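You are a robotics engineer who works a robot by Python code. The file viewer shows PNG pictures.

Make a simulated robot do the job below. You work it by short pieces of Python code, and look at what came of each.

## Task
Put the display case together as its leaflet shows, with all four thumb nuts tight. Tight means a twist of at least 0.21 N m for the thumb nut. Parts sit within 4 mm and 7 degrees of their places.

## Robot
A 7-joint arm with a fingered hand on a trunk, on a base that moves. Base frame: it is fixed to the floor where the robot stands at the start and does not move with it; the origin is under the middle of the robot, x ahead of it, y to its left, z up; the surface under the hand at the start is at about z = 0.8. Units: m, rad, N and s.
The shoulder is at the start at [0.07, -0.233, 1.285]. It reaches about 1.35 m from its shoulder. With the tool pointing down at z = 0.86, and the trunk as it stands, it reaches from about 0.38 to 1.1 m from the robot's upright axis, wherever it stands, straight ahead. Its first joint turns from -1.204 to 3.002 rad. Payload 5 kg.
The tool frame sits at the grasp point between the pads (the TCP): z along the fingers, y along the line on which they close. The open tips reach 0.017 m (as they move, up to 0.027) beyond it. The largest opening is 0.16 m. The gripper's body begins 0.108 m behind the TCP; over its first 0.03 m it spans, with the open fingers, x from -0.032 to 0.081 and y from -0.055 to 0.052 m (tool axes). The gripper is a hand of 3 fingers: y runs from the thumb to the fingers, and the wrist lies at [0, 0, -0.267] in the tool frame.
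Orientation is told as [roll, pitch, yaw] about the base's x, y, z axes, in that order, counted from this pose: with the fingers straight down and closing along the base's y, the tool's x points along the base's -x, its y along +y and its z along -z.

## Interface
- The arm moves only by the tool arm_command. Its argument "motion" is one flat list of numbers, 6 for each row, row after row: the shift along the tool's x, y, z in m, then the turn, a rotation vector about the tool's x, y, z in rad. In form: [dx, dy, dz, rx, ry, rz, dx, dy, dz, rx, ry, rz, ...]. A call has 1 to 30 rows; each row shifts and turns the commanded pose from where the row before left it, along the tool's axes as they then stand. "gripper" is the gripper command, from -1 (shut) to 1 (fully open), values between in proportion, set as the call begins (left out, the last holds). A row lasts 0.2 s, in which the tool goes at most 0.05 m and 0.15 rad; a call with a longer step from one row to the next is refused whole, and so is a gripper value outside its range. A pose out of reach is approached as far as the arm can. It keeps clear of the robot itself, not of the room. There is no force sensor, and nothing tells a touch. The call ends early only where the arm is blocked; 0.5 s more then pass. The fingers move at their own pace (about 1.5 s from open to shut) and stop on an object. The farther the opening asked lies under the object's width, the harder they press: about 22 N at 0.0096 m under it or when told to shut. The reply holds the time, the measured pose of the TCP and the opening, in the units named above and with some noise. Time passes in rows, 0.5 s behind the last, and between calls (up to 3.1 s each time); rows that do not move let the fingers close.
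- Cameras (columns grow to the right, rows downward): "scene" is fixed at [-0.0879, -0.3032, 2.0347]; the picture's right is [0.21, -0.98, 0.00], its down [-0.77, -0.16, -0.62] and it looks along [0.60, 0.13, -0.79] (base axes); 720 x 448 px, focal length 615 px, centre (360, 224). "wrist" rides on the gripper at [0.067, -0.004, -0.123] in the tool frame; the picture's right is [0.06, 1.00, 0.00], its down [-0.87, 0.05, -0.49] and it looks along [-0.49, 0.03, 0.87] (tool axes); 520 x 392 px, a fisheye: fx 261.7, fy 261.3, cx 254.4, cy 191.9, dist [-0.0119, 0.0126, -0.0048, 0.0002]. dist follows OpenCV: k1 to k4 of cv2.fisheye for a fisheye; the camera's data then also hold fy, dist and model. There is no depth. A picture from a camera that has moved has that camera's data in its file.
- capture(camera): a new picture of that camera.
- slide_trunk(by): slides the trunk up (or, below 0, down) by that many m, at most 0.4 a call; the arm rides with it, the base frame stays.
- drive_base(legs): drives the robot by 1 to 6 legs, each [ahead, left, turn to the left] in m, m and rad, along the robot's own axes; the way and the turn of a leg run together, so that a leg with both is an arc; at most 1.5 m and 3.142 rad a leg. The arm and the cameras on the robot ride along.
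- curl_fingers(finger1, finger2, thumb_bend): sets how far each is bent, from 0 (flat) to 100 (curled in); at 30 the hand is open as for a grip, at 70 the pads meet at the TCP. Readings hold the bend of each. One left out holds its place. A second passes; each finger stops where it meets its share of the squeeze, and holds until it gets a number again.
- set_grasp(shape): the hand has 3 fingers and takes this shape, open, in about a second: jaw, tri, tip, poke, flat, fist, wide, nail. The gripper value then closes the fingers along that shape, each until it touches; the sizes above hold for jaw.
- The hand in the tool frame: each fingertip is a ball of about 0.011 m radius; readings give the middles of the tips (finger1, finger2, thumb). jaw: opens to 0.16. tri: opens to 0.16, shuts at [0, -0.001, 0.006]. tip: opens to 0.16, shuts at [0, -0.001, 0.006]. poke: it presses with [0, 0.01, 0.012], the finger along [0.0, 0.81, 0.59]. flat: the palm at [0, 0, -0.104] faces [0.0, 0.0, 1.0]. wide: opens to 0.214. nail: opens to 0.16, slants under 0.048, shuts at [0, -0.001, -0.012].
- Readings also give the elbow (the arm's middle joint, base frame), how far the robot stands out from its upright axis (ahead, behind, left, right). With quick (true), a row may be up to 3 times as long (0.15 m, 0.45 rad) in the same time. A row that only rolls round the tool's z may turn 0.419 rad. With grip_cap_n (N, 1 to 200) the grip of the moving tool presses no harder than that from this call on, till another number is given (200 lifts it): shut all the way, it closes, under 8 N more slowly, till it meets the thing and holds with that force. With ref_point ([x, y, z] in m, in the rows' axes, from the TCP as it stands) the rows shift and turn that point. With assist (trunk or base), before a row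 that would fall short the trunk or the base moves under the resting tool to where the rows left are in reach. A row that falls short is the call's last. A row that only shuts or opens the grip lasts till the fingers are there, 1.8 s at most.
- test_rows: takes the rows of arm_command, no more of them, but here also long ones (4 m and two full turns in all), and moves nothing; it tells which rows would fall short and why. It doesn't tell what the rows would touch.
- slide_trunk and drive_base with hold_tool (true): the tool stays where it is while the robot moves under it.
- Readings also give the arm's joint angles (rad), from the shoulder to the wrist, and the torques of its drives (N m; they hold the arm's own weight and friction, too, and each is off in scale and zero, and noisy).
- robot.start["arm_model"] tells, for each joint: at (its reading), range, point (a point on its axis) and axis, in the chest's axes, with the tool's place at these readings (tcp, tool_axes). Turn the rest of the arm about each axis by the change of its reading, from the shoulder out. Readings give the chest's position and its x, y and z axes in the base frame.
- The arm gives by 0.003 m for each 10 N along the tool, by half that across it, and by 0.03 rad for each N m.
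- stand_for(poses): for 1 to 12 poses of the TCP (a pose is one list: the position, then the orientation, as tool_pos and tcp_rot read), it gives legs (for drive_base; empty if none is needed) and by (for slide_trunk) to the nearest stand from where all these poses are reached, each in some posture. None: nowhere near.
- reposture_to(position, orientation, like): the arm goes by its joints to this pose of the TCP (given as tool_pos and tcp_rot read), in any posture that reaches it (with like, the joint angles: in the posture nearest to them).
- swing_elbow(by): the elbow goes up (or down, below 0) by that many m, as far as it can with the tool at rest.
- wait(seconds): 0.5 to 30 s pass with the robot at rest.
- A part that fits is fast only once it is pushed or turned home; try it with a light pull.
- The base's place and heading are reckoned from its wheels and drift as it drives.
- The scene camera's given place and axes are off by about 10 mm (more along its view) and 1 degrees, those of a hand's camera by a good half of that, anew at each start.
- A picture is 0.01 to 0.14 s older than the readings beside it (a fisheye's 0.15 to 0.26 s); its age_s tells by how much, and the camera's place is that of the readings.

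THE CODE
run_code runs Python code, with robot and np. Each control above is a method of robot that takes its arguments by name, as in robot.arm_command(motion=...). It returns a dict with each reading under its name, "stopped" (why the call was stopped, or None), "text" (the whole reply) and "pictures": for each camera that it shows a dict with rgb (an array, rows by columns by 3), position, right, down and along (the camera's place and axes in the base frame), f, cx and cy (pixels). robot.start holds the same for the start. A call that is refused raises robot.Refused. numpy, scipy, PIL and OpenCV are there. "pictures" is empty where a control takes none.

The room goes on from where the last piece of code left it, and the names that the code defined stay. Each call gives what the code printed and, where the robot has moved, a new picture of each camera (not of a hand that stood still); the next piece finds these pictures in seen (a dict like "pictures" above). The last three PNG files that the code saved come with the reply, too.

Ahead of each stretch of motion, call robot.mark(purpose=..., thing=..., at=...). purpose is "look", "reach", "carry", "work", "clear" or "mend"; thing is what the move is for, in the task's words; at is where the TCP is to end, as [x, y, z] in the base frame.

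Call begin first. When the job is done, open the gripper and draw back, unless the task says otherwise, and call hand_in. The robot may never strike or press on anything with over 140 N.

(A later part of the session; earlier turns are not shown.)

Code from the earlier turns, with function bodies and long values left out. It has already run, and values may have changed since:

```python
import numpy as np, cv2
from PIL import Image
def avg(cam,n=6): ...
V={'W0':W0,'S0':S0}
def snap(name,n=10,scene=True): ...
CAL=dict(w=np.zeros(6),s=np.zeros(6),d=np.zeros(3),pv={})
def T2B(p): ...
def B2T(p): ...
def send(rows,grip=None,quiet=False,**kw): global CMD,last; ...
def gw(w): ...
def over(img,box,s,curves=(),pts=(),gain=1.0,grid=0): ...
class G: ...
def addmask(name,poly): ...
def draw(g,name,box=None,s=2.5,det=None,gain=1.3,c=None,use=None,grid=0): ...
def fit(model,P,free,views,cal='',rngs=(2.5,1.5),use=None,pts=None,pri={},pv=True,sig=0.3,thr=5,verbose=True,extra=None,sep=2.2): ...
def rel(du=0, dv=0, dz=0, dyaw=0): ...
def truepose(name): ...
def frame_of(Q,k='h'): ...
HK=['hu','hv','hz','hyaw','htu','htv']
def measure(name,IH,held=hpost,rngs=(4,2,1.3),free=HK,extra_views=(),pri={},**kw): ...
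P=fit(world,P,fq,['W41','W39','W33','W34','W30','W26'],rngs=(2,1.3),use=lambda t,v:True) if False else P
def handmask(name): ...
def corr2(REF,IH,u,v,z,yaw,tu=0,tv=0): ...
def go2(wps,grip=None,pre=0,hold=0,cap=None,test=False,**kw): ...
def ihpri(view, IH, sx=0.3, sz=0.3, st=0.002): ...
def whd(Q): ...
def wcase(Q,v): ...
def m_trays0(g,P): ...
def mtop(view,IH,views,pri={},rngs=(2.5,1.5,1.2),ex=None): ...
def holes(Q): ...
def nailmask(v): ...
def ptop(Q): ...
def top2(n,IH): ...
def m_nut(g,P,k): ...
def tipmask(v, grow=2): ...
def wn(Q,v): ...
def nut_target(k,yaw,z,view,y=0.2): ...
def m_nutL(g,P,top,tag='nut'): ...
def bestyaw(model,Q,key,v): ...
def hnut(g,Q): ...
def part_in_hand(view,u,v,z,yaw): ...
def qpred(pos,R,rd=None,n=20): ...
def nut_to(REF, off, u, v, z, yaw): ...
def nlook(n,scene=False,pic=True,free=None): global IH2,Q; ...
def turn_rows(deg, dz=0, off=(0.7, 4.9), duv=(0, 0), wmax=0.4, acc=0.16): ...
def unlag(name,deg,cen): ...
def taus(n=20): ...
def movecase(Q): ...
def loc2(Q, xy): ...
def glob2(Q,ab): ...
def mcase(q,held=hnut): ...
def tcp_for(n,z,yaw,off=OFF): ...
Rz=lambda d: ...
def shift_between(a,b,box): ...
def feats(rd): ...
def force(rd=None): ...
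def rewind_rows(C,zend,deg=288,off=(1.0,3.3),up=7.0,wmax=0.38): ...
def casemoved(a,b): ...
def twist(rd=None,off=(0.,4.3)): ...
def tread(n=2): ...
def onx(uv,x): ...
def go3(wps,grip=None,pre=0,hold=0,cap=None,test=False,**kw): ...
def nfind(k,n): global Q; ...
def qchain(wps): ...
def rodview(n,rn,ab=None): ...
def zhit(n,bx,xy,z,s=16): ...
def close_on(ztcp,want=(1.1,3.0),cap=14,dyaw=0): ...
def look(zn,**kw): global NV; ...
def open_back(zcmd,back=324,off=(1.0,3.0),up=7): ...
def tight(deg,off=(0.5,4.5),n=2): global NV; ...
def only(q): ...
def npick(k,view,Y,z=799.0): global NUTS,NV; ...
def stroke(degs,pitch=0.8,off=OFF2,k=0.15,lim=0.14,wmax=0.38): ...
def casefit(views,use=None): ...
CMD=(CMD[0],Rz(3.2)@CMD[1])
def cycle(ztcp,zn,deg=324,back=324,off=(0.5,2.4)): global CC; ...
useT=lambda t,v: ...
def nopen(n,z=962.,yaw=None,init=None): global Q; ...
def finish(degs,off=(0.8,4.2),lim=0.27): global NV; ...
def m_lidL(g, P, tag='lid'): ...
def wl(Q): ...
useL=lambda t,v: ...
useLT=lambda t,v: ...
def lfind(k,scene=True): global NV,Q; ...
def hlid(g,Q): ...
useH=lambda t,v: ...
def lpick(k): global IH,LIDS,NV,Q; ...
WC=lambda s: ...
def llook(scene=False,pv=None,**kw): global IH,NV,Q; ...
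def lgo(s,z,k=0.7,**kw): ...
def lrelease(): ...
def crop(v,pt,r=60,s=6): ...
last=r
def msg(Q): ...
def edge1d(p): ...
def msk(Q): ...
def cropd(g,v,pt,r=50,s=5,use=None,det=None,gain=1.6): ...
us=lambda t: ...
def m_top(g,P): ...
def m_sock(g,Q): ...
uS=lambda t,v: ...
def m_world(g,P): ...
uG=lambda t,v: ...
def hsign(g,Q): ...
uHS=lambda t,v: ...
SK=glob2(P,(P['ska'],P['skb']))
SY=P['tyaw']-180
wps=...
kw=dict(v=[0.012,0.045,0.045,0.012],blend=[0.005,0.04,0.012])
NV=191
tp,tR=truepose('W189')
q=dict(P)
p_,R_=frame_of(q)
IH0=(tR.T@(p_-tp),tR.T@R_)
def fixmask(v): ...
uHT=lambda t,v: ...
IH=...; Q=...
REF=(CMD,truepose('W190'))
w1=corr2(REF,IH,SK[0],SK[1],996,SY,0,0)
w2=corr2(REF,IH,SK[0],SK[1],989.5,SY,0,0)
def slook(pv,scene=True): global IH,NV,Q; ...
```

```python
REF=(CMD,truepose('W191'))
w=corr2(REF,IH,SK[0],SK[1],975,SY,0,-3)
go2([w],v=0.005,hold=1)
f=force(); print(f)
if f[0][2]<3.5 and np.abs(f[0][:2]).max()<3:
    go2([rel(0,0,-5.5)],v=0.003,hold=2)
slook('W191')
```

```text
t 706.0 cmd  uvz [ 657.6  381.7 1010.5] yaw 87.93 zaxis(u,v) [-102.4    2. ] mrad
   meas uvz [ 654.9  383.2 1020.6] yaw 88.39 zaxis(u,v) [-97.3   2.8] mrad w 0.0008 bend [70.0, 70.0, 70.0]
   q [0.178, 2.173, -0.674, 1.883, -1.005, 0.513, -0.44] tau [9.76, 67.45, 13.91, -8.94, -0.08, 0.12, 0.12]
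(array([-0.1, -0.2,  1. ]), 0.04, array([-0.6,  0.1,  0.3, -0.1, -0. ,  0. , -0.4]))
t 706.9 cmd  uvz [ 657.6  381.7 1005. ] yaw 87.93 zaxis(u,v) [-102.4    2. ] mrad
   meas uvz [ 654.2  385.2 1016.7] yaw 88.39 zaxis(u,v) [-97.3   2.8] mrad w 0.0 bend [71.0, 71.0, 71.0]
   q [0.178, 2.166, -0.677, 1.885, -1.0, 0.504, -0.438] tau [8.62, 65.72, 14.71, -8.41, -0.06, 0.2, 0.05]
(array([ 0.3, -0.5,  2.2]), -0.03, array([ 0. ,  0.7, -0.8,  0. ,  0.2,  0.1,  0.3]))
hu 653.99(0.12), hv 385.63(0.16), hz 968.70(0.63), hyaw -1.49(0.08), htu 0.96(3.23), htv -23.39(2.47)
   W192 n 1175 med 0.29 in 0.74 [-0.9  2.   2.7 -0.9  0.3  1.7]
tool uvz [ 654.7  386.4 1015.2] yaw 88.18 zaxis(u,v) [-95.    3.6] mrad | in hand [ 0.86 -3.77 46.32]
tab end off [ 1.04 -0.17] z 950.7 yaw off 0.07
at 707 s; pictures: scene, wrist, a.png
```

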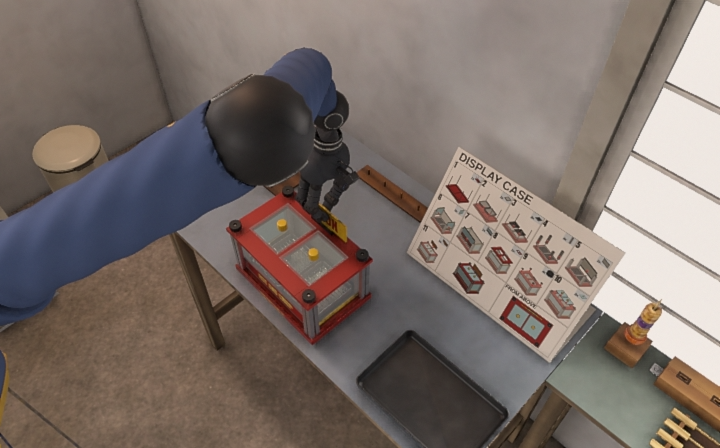

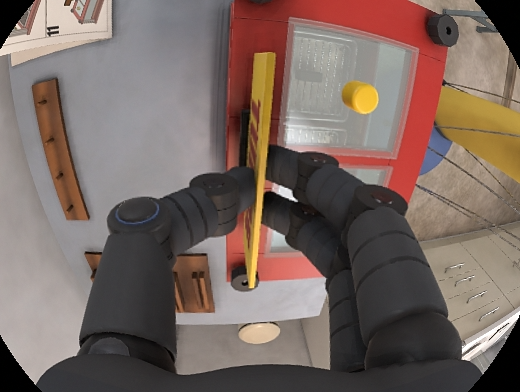

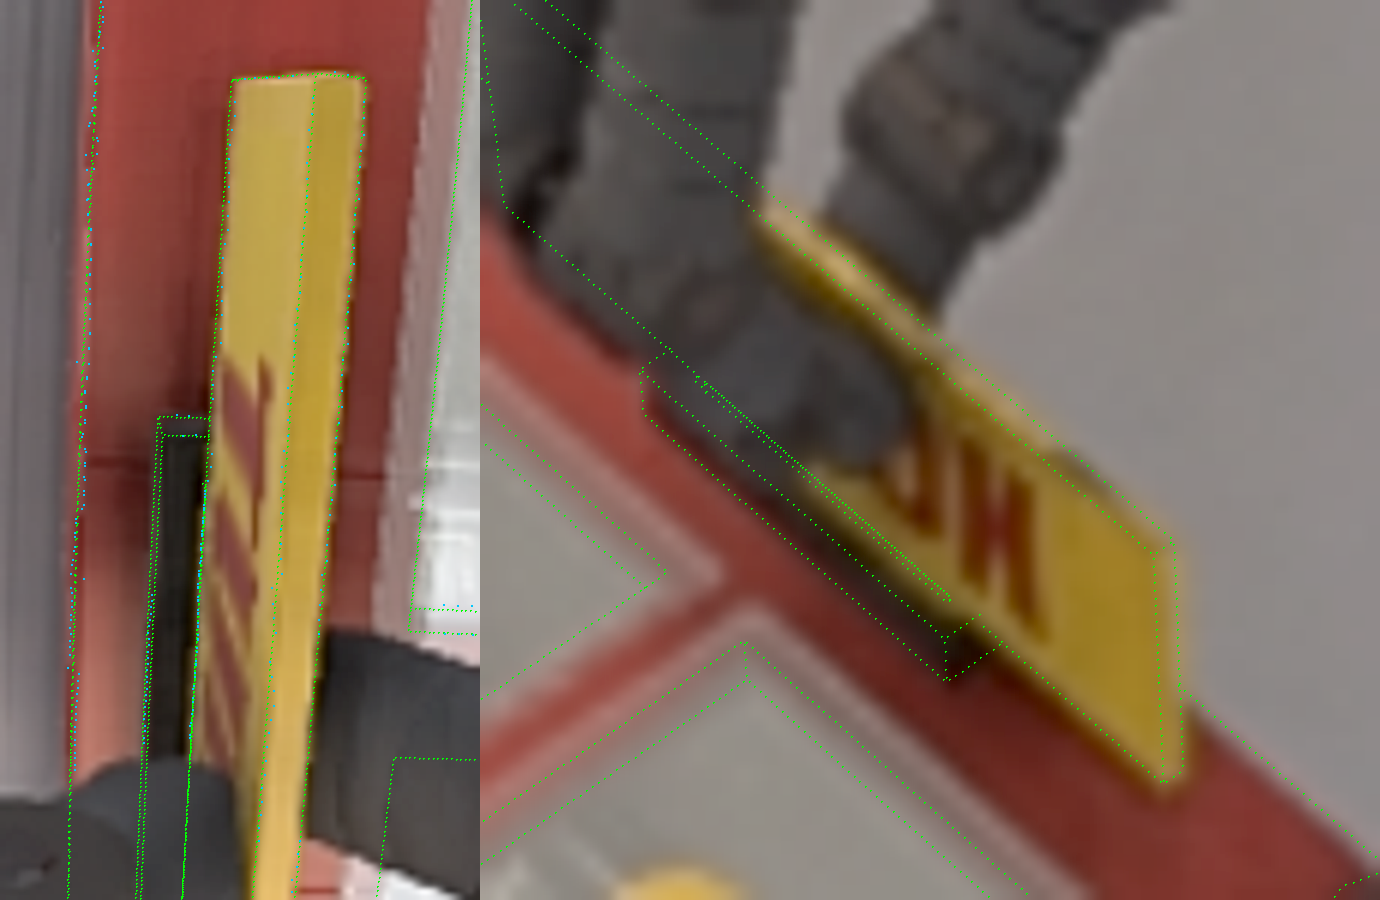

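```python
robot.mark(purpose='work',thing='sign',at=[float(x) for x in T2B((0.6547,0.3864,1.014))])
go2([rel(0,0,-1.5)],v=0.002,hold=1)
slook('W192')
```

```text
t 707.4 cmd  uvz [ 657.6  381.7 1003.5] yaw 87.93 zaxis(u,v) [-102.4    2. ] mrad
   meas uvz [ 654.4  385.3 1016.4] yaw 88.39 zaxis(u,v) [-97.3   2.8] mrad w 0.0002 bend [71.0, 71.0, 71.0]
   q [0.178, 2.166, -0.677, 1.883, -1.0, 0.504, -0.438] tau [8.04, 64.07, 13.4, -8.1, 0.01, 0.05, -0.01]
(array([-0.1, -0.4,  5.3]), -0.09, array([-0.3,  0.8, -0.5,  0.1,  0.2,  0. ,  0.9]))
hu 653.95(0.11), hv 385.73(0.16), hz 968.63(0.63), hyaw -1.50(0.08), htu 0.93(3.17), htv -22.94(2.45)
   W193 n 1192 med 0.28 in 0.74 [-0.7  2.1  2.5 -0.9  0.2  1.9]
tool uvz [ 654.6  386.5 1015.1] yaw 88.17 zaxis(u,v) [-95.    3.7] mrad | in hand [ 0.86 -3.76 46.32]
tab end off [ 0.99 -0.07] z 950.6 yaw off 0.05
at 707 s; pictures: scene, wrist, a.png
```

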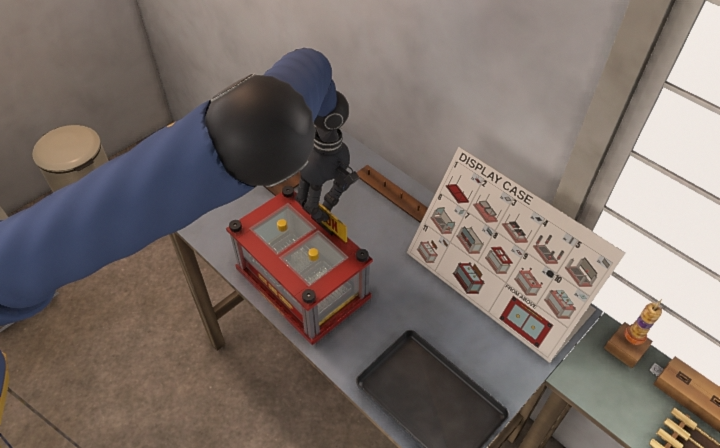

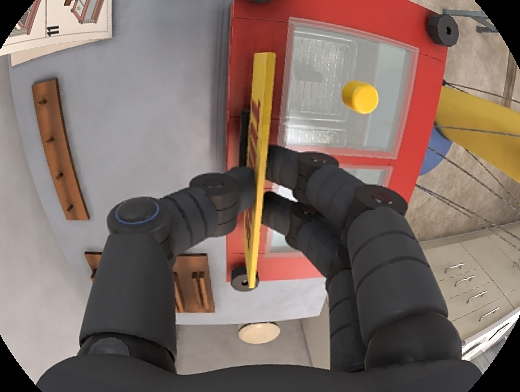

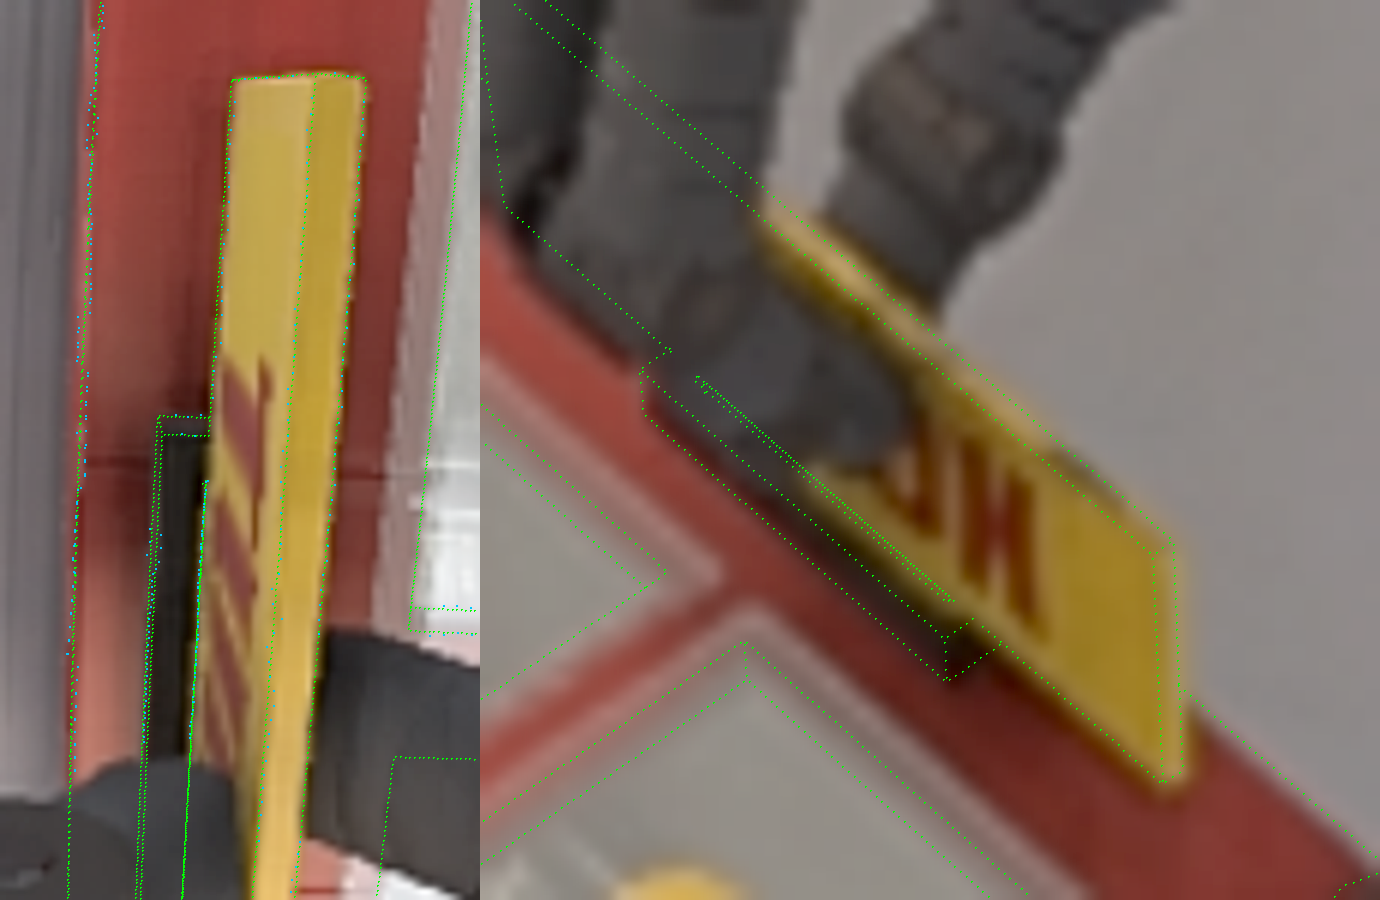

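```python
robot.mark(purpose='clear',thing='sign',at=[float(x) for x in T2B((0.56,0.64,1.13))])
send([np.array([0,0,-0.0007,0,0,0]),np.array([0,0,-0.001,0,0,0])],gw(0.035),quiet=True); print(last['t'],last['gripper_width'],force())
snap('194',scene=False); NV=195
print(last['fingertips'])
```

```text
709.0 0.0351 (array([0.2, 0.1, 0. ]), -0.03, array([-0.3,  1. , -0.4,  0.4,  0.2, -0.1,  0.3]))
[[0.0154, 0.0278, 0.0067], [-0.0147, 0.0279, 0.0061], [-0.0004, -0.0288, 0.0039]]
at 709 s; pictures: scene, wrist
```

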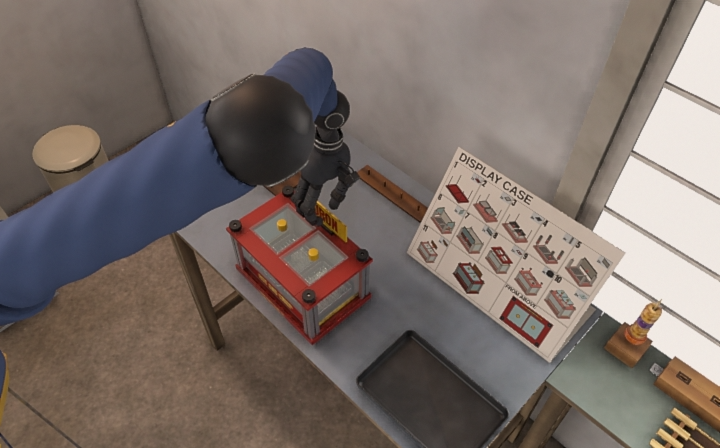

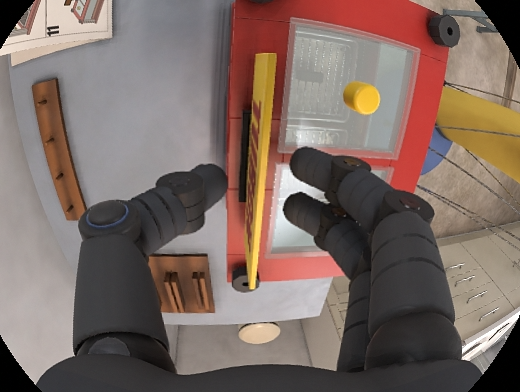

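```python
wps=[rel(0,0,65),(np.array([.60,.70,1.12]),CMD[1])]
go2(wps,test=True,v=[0.025,0.045],blend=0.025)
go2(wps,grip=1,v=[0.025,0.045],blend=0.025,hold=1)
snap('195'); NV=196
V['S195']['rgb']=avg('scene',16)['rgb']
Image.fromarray(over(V['S195']['rgb'],(220,170,390,350),6.5,gain=1.15)).save('/tmp/a.png')
Image.fromarray(over(V['S195']['rgb'],(400,140,630,370),5.5,gain=1.0)).save('/tmp/b.png')
```

```text
12 every row is in reach
fingertips at the last pose, as now bent (base frame): [[0.852, 0.261, 1.127], [0.87, 0.286, 1.128], [0.908, 0.241, 1.124]]
t 711.8 cmd  uvz [ 600.  700. 1120.] yaw 87.93 zaxis(u,v) [-102.4    2. ] mrad
   meas uvz [ 595.1  703.9 1131.2] yaw 88.27 zaxis(u,v) [-95.4  -1. ] mrad w 0.1598 bend [30.0, 30.0, 30.0]
   q [-0.307, 2.325, 0.099, 1.894, -1.035, 0.667, 0.04] tau [23.77, 46.84, 13.6, -11.08, 0.08, 0.23, -0.01]
at 712 s; pictures: scene, wrist, a.png, b.png
```

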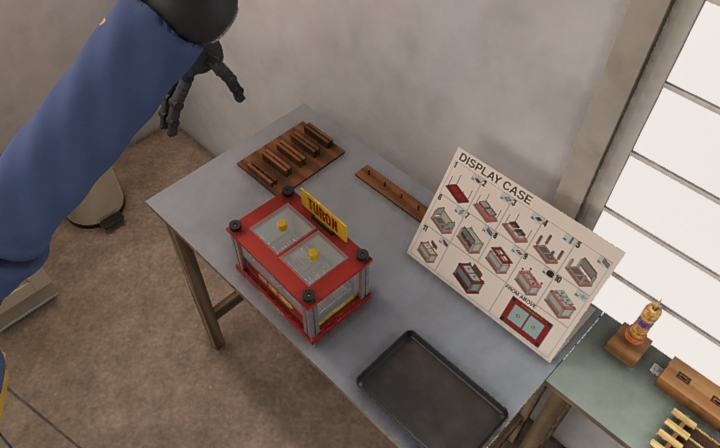

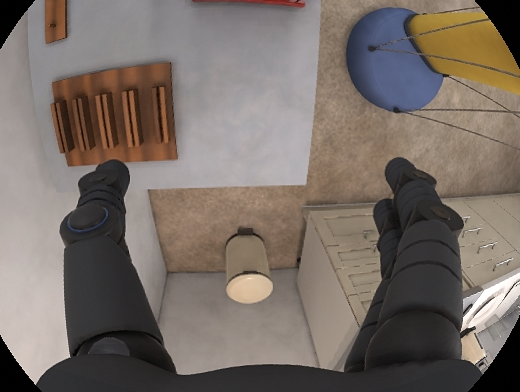

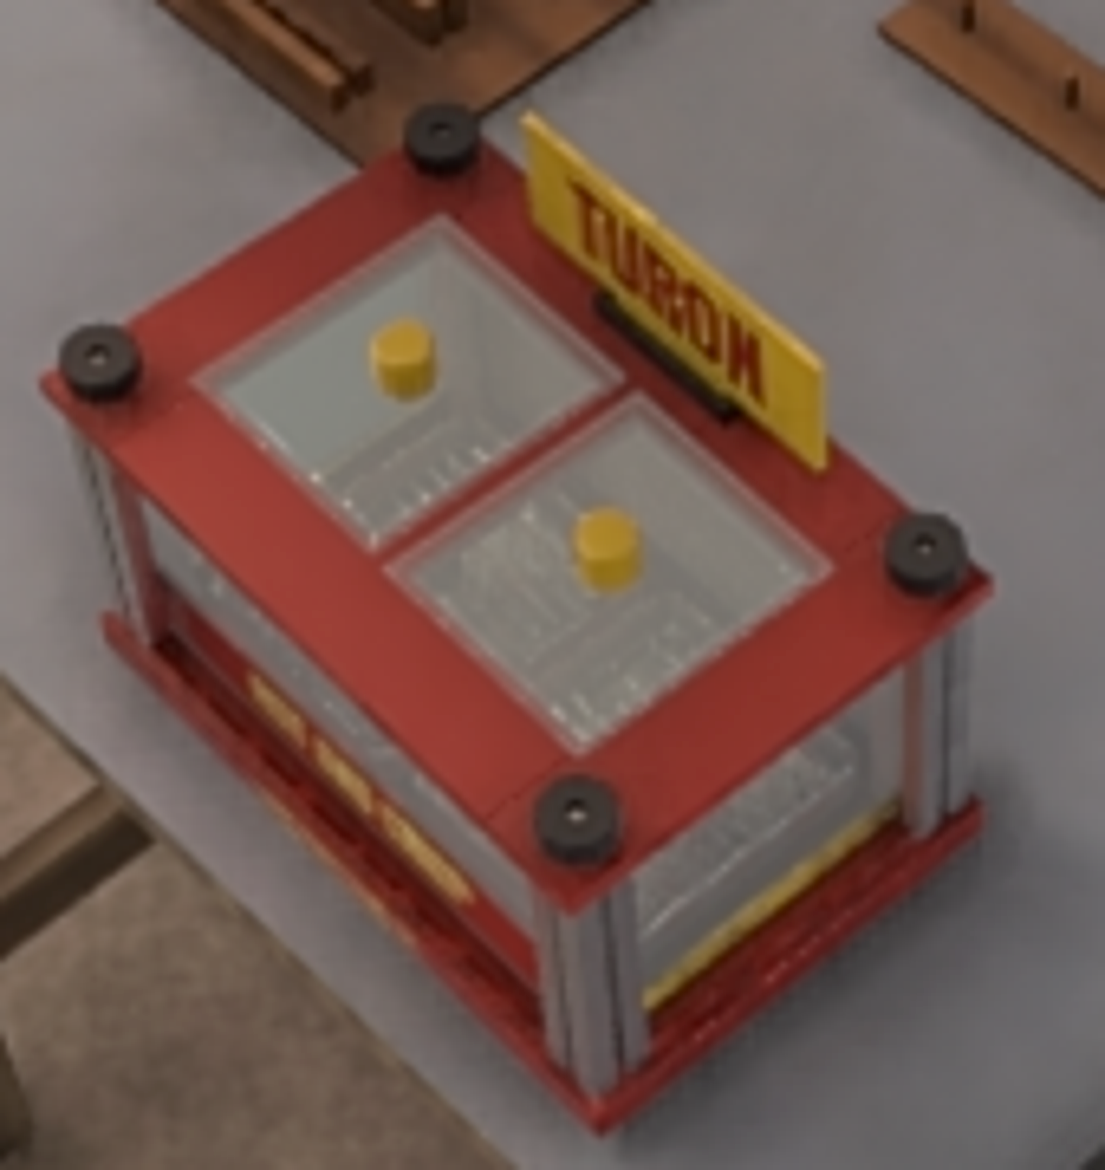

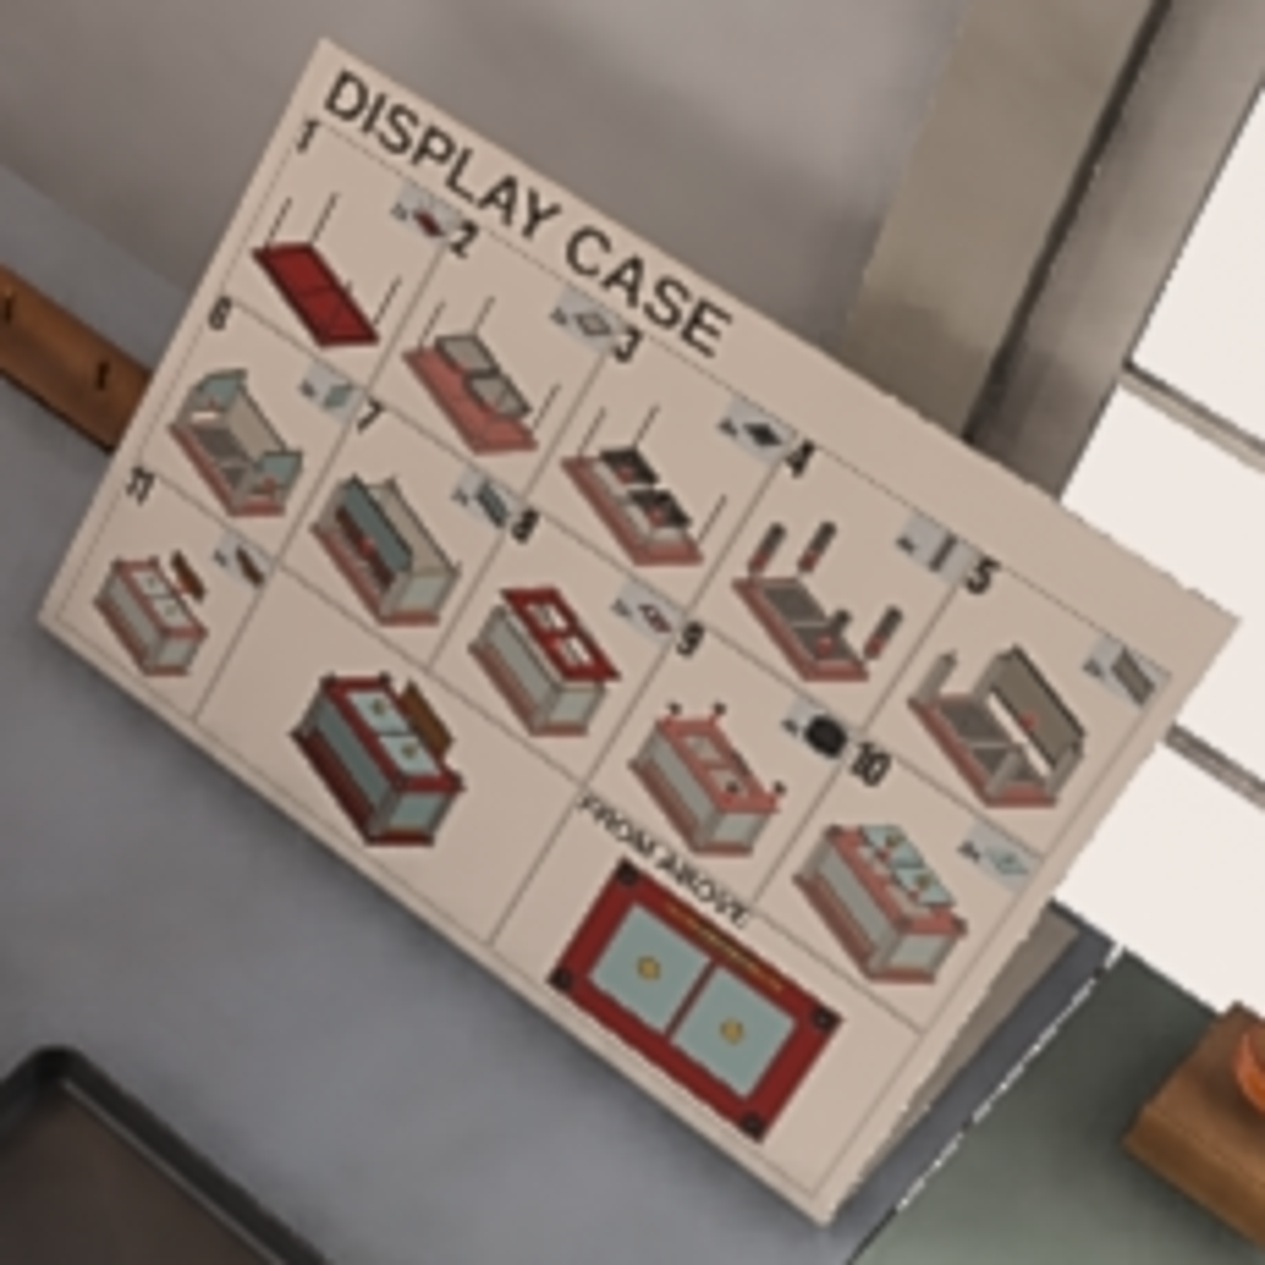

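```python
fixmask('W194'); CAL['pv']['W194']=CAL['pv']['W193'].copy()
Qf=dict(P); Qf.update({k:Q[k] for k in HK})
def mf(Q):
    g=G(); m_world(g,Q); g.fr(*[Q[k] for k in HK]); hsign(g,Q); return g.done()
Qf=fit(mf,Qf,list(HK),['W194','S195'],rngs=(3,2,1.3),use=uHS,thr=4)
print('sign off',(loc2(P,(Qf['hu'],Qf['hv']))-[P['ska'],P['skb']]).round(2),'yaw',Qf['hyaw']-SY,'lean deg',np.degrees(Qf['htv']*1e-3),np.degrees(Qf['htu']*1e-3))
print('lids',loc2(P,(P['l1u'],P['l1v'])).round(1),loc2(P,(P['l2u'],P['l2v'])).round(1))
Image.fromarray(draw(mf(Qf),'S195',(220,170,390,350),6,gain=1.15)).save('/tmp/a.png')
a=robot.start['pictures']['scene']['rgb']; b=V['S195']['rgb']
Image.fromarray(np.vstack([cv2.resize(np.uint8(x),None,fx=1.6,fy=1.6,interpolation=cv2.INTER_CUBIC) for x in(a,b)])).save('/tmp/b.png')
```

```text
hu 653.91(0.14), hv 385.90(0.24), hz 967.86(0.85), hyaw -1.50(0.09), htu 6.38(5.31), htv -14.58(3.45)
   W194 n 1160 med 0.25 in 0.82 [ 0.1  1.6  2.8 -1.1  0.5 -1.8]
   S195 n 496 med 0.18 in 0.73 
sign off [0.53 0.07] yaw 0.04745561291326017 lean deg -0.8355741736947562 0.3656922225842716
lids [-0.5 54.8] [ -0.3 -53.6]
at 712 s; pictures: a.png, b.png
```

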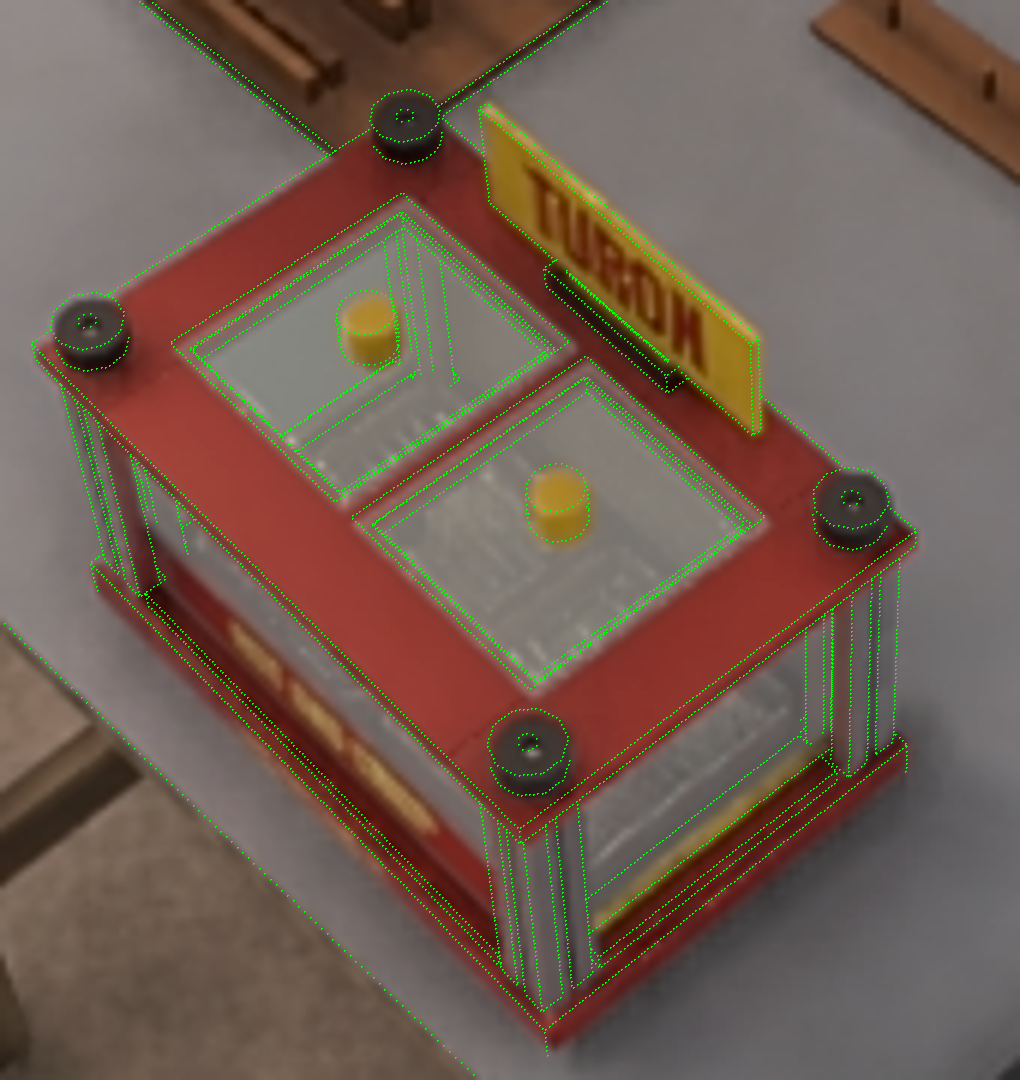

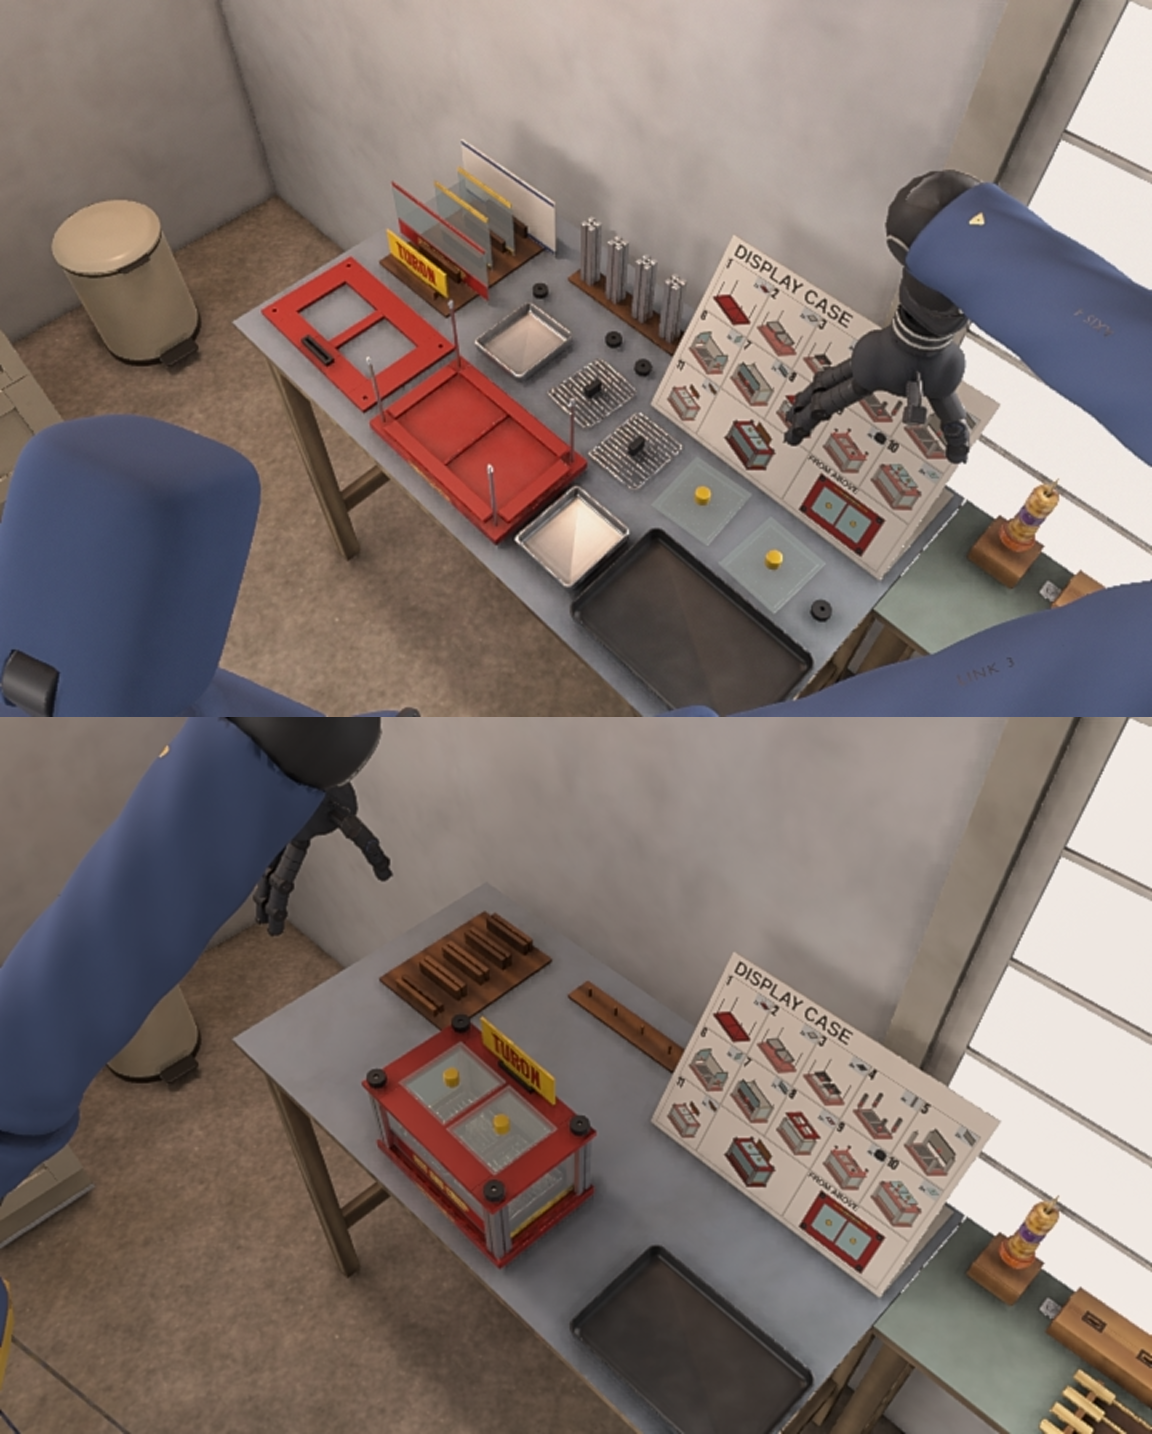

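Request:
hand_in()

```text
Handed in.
```

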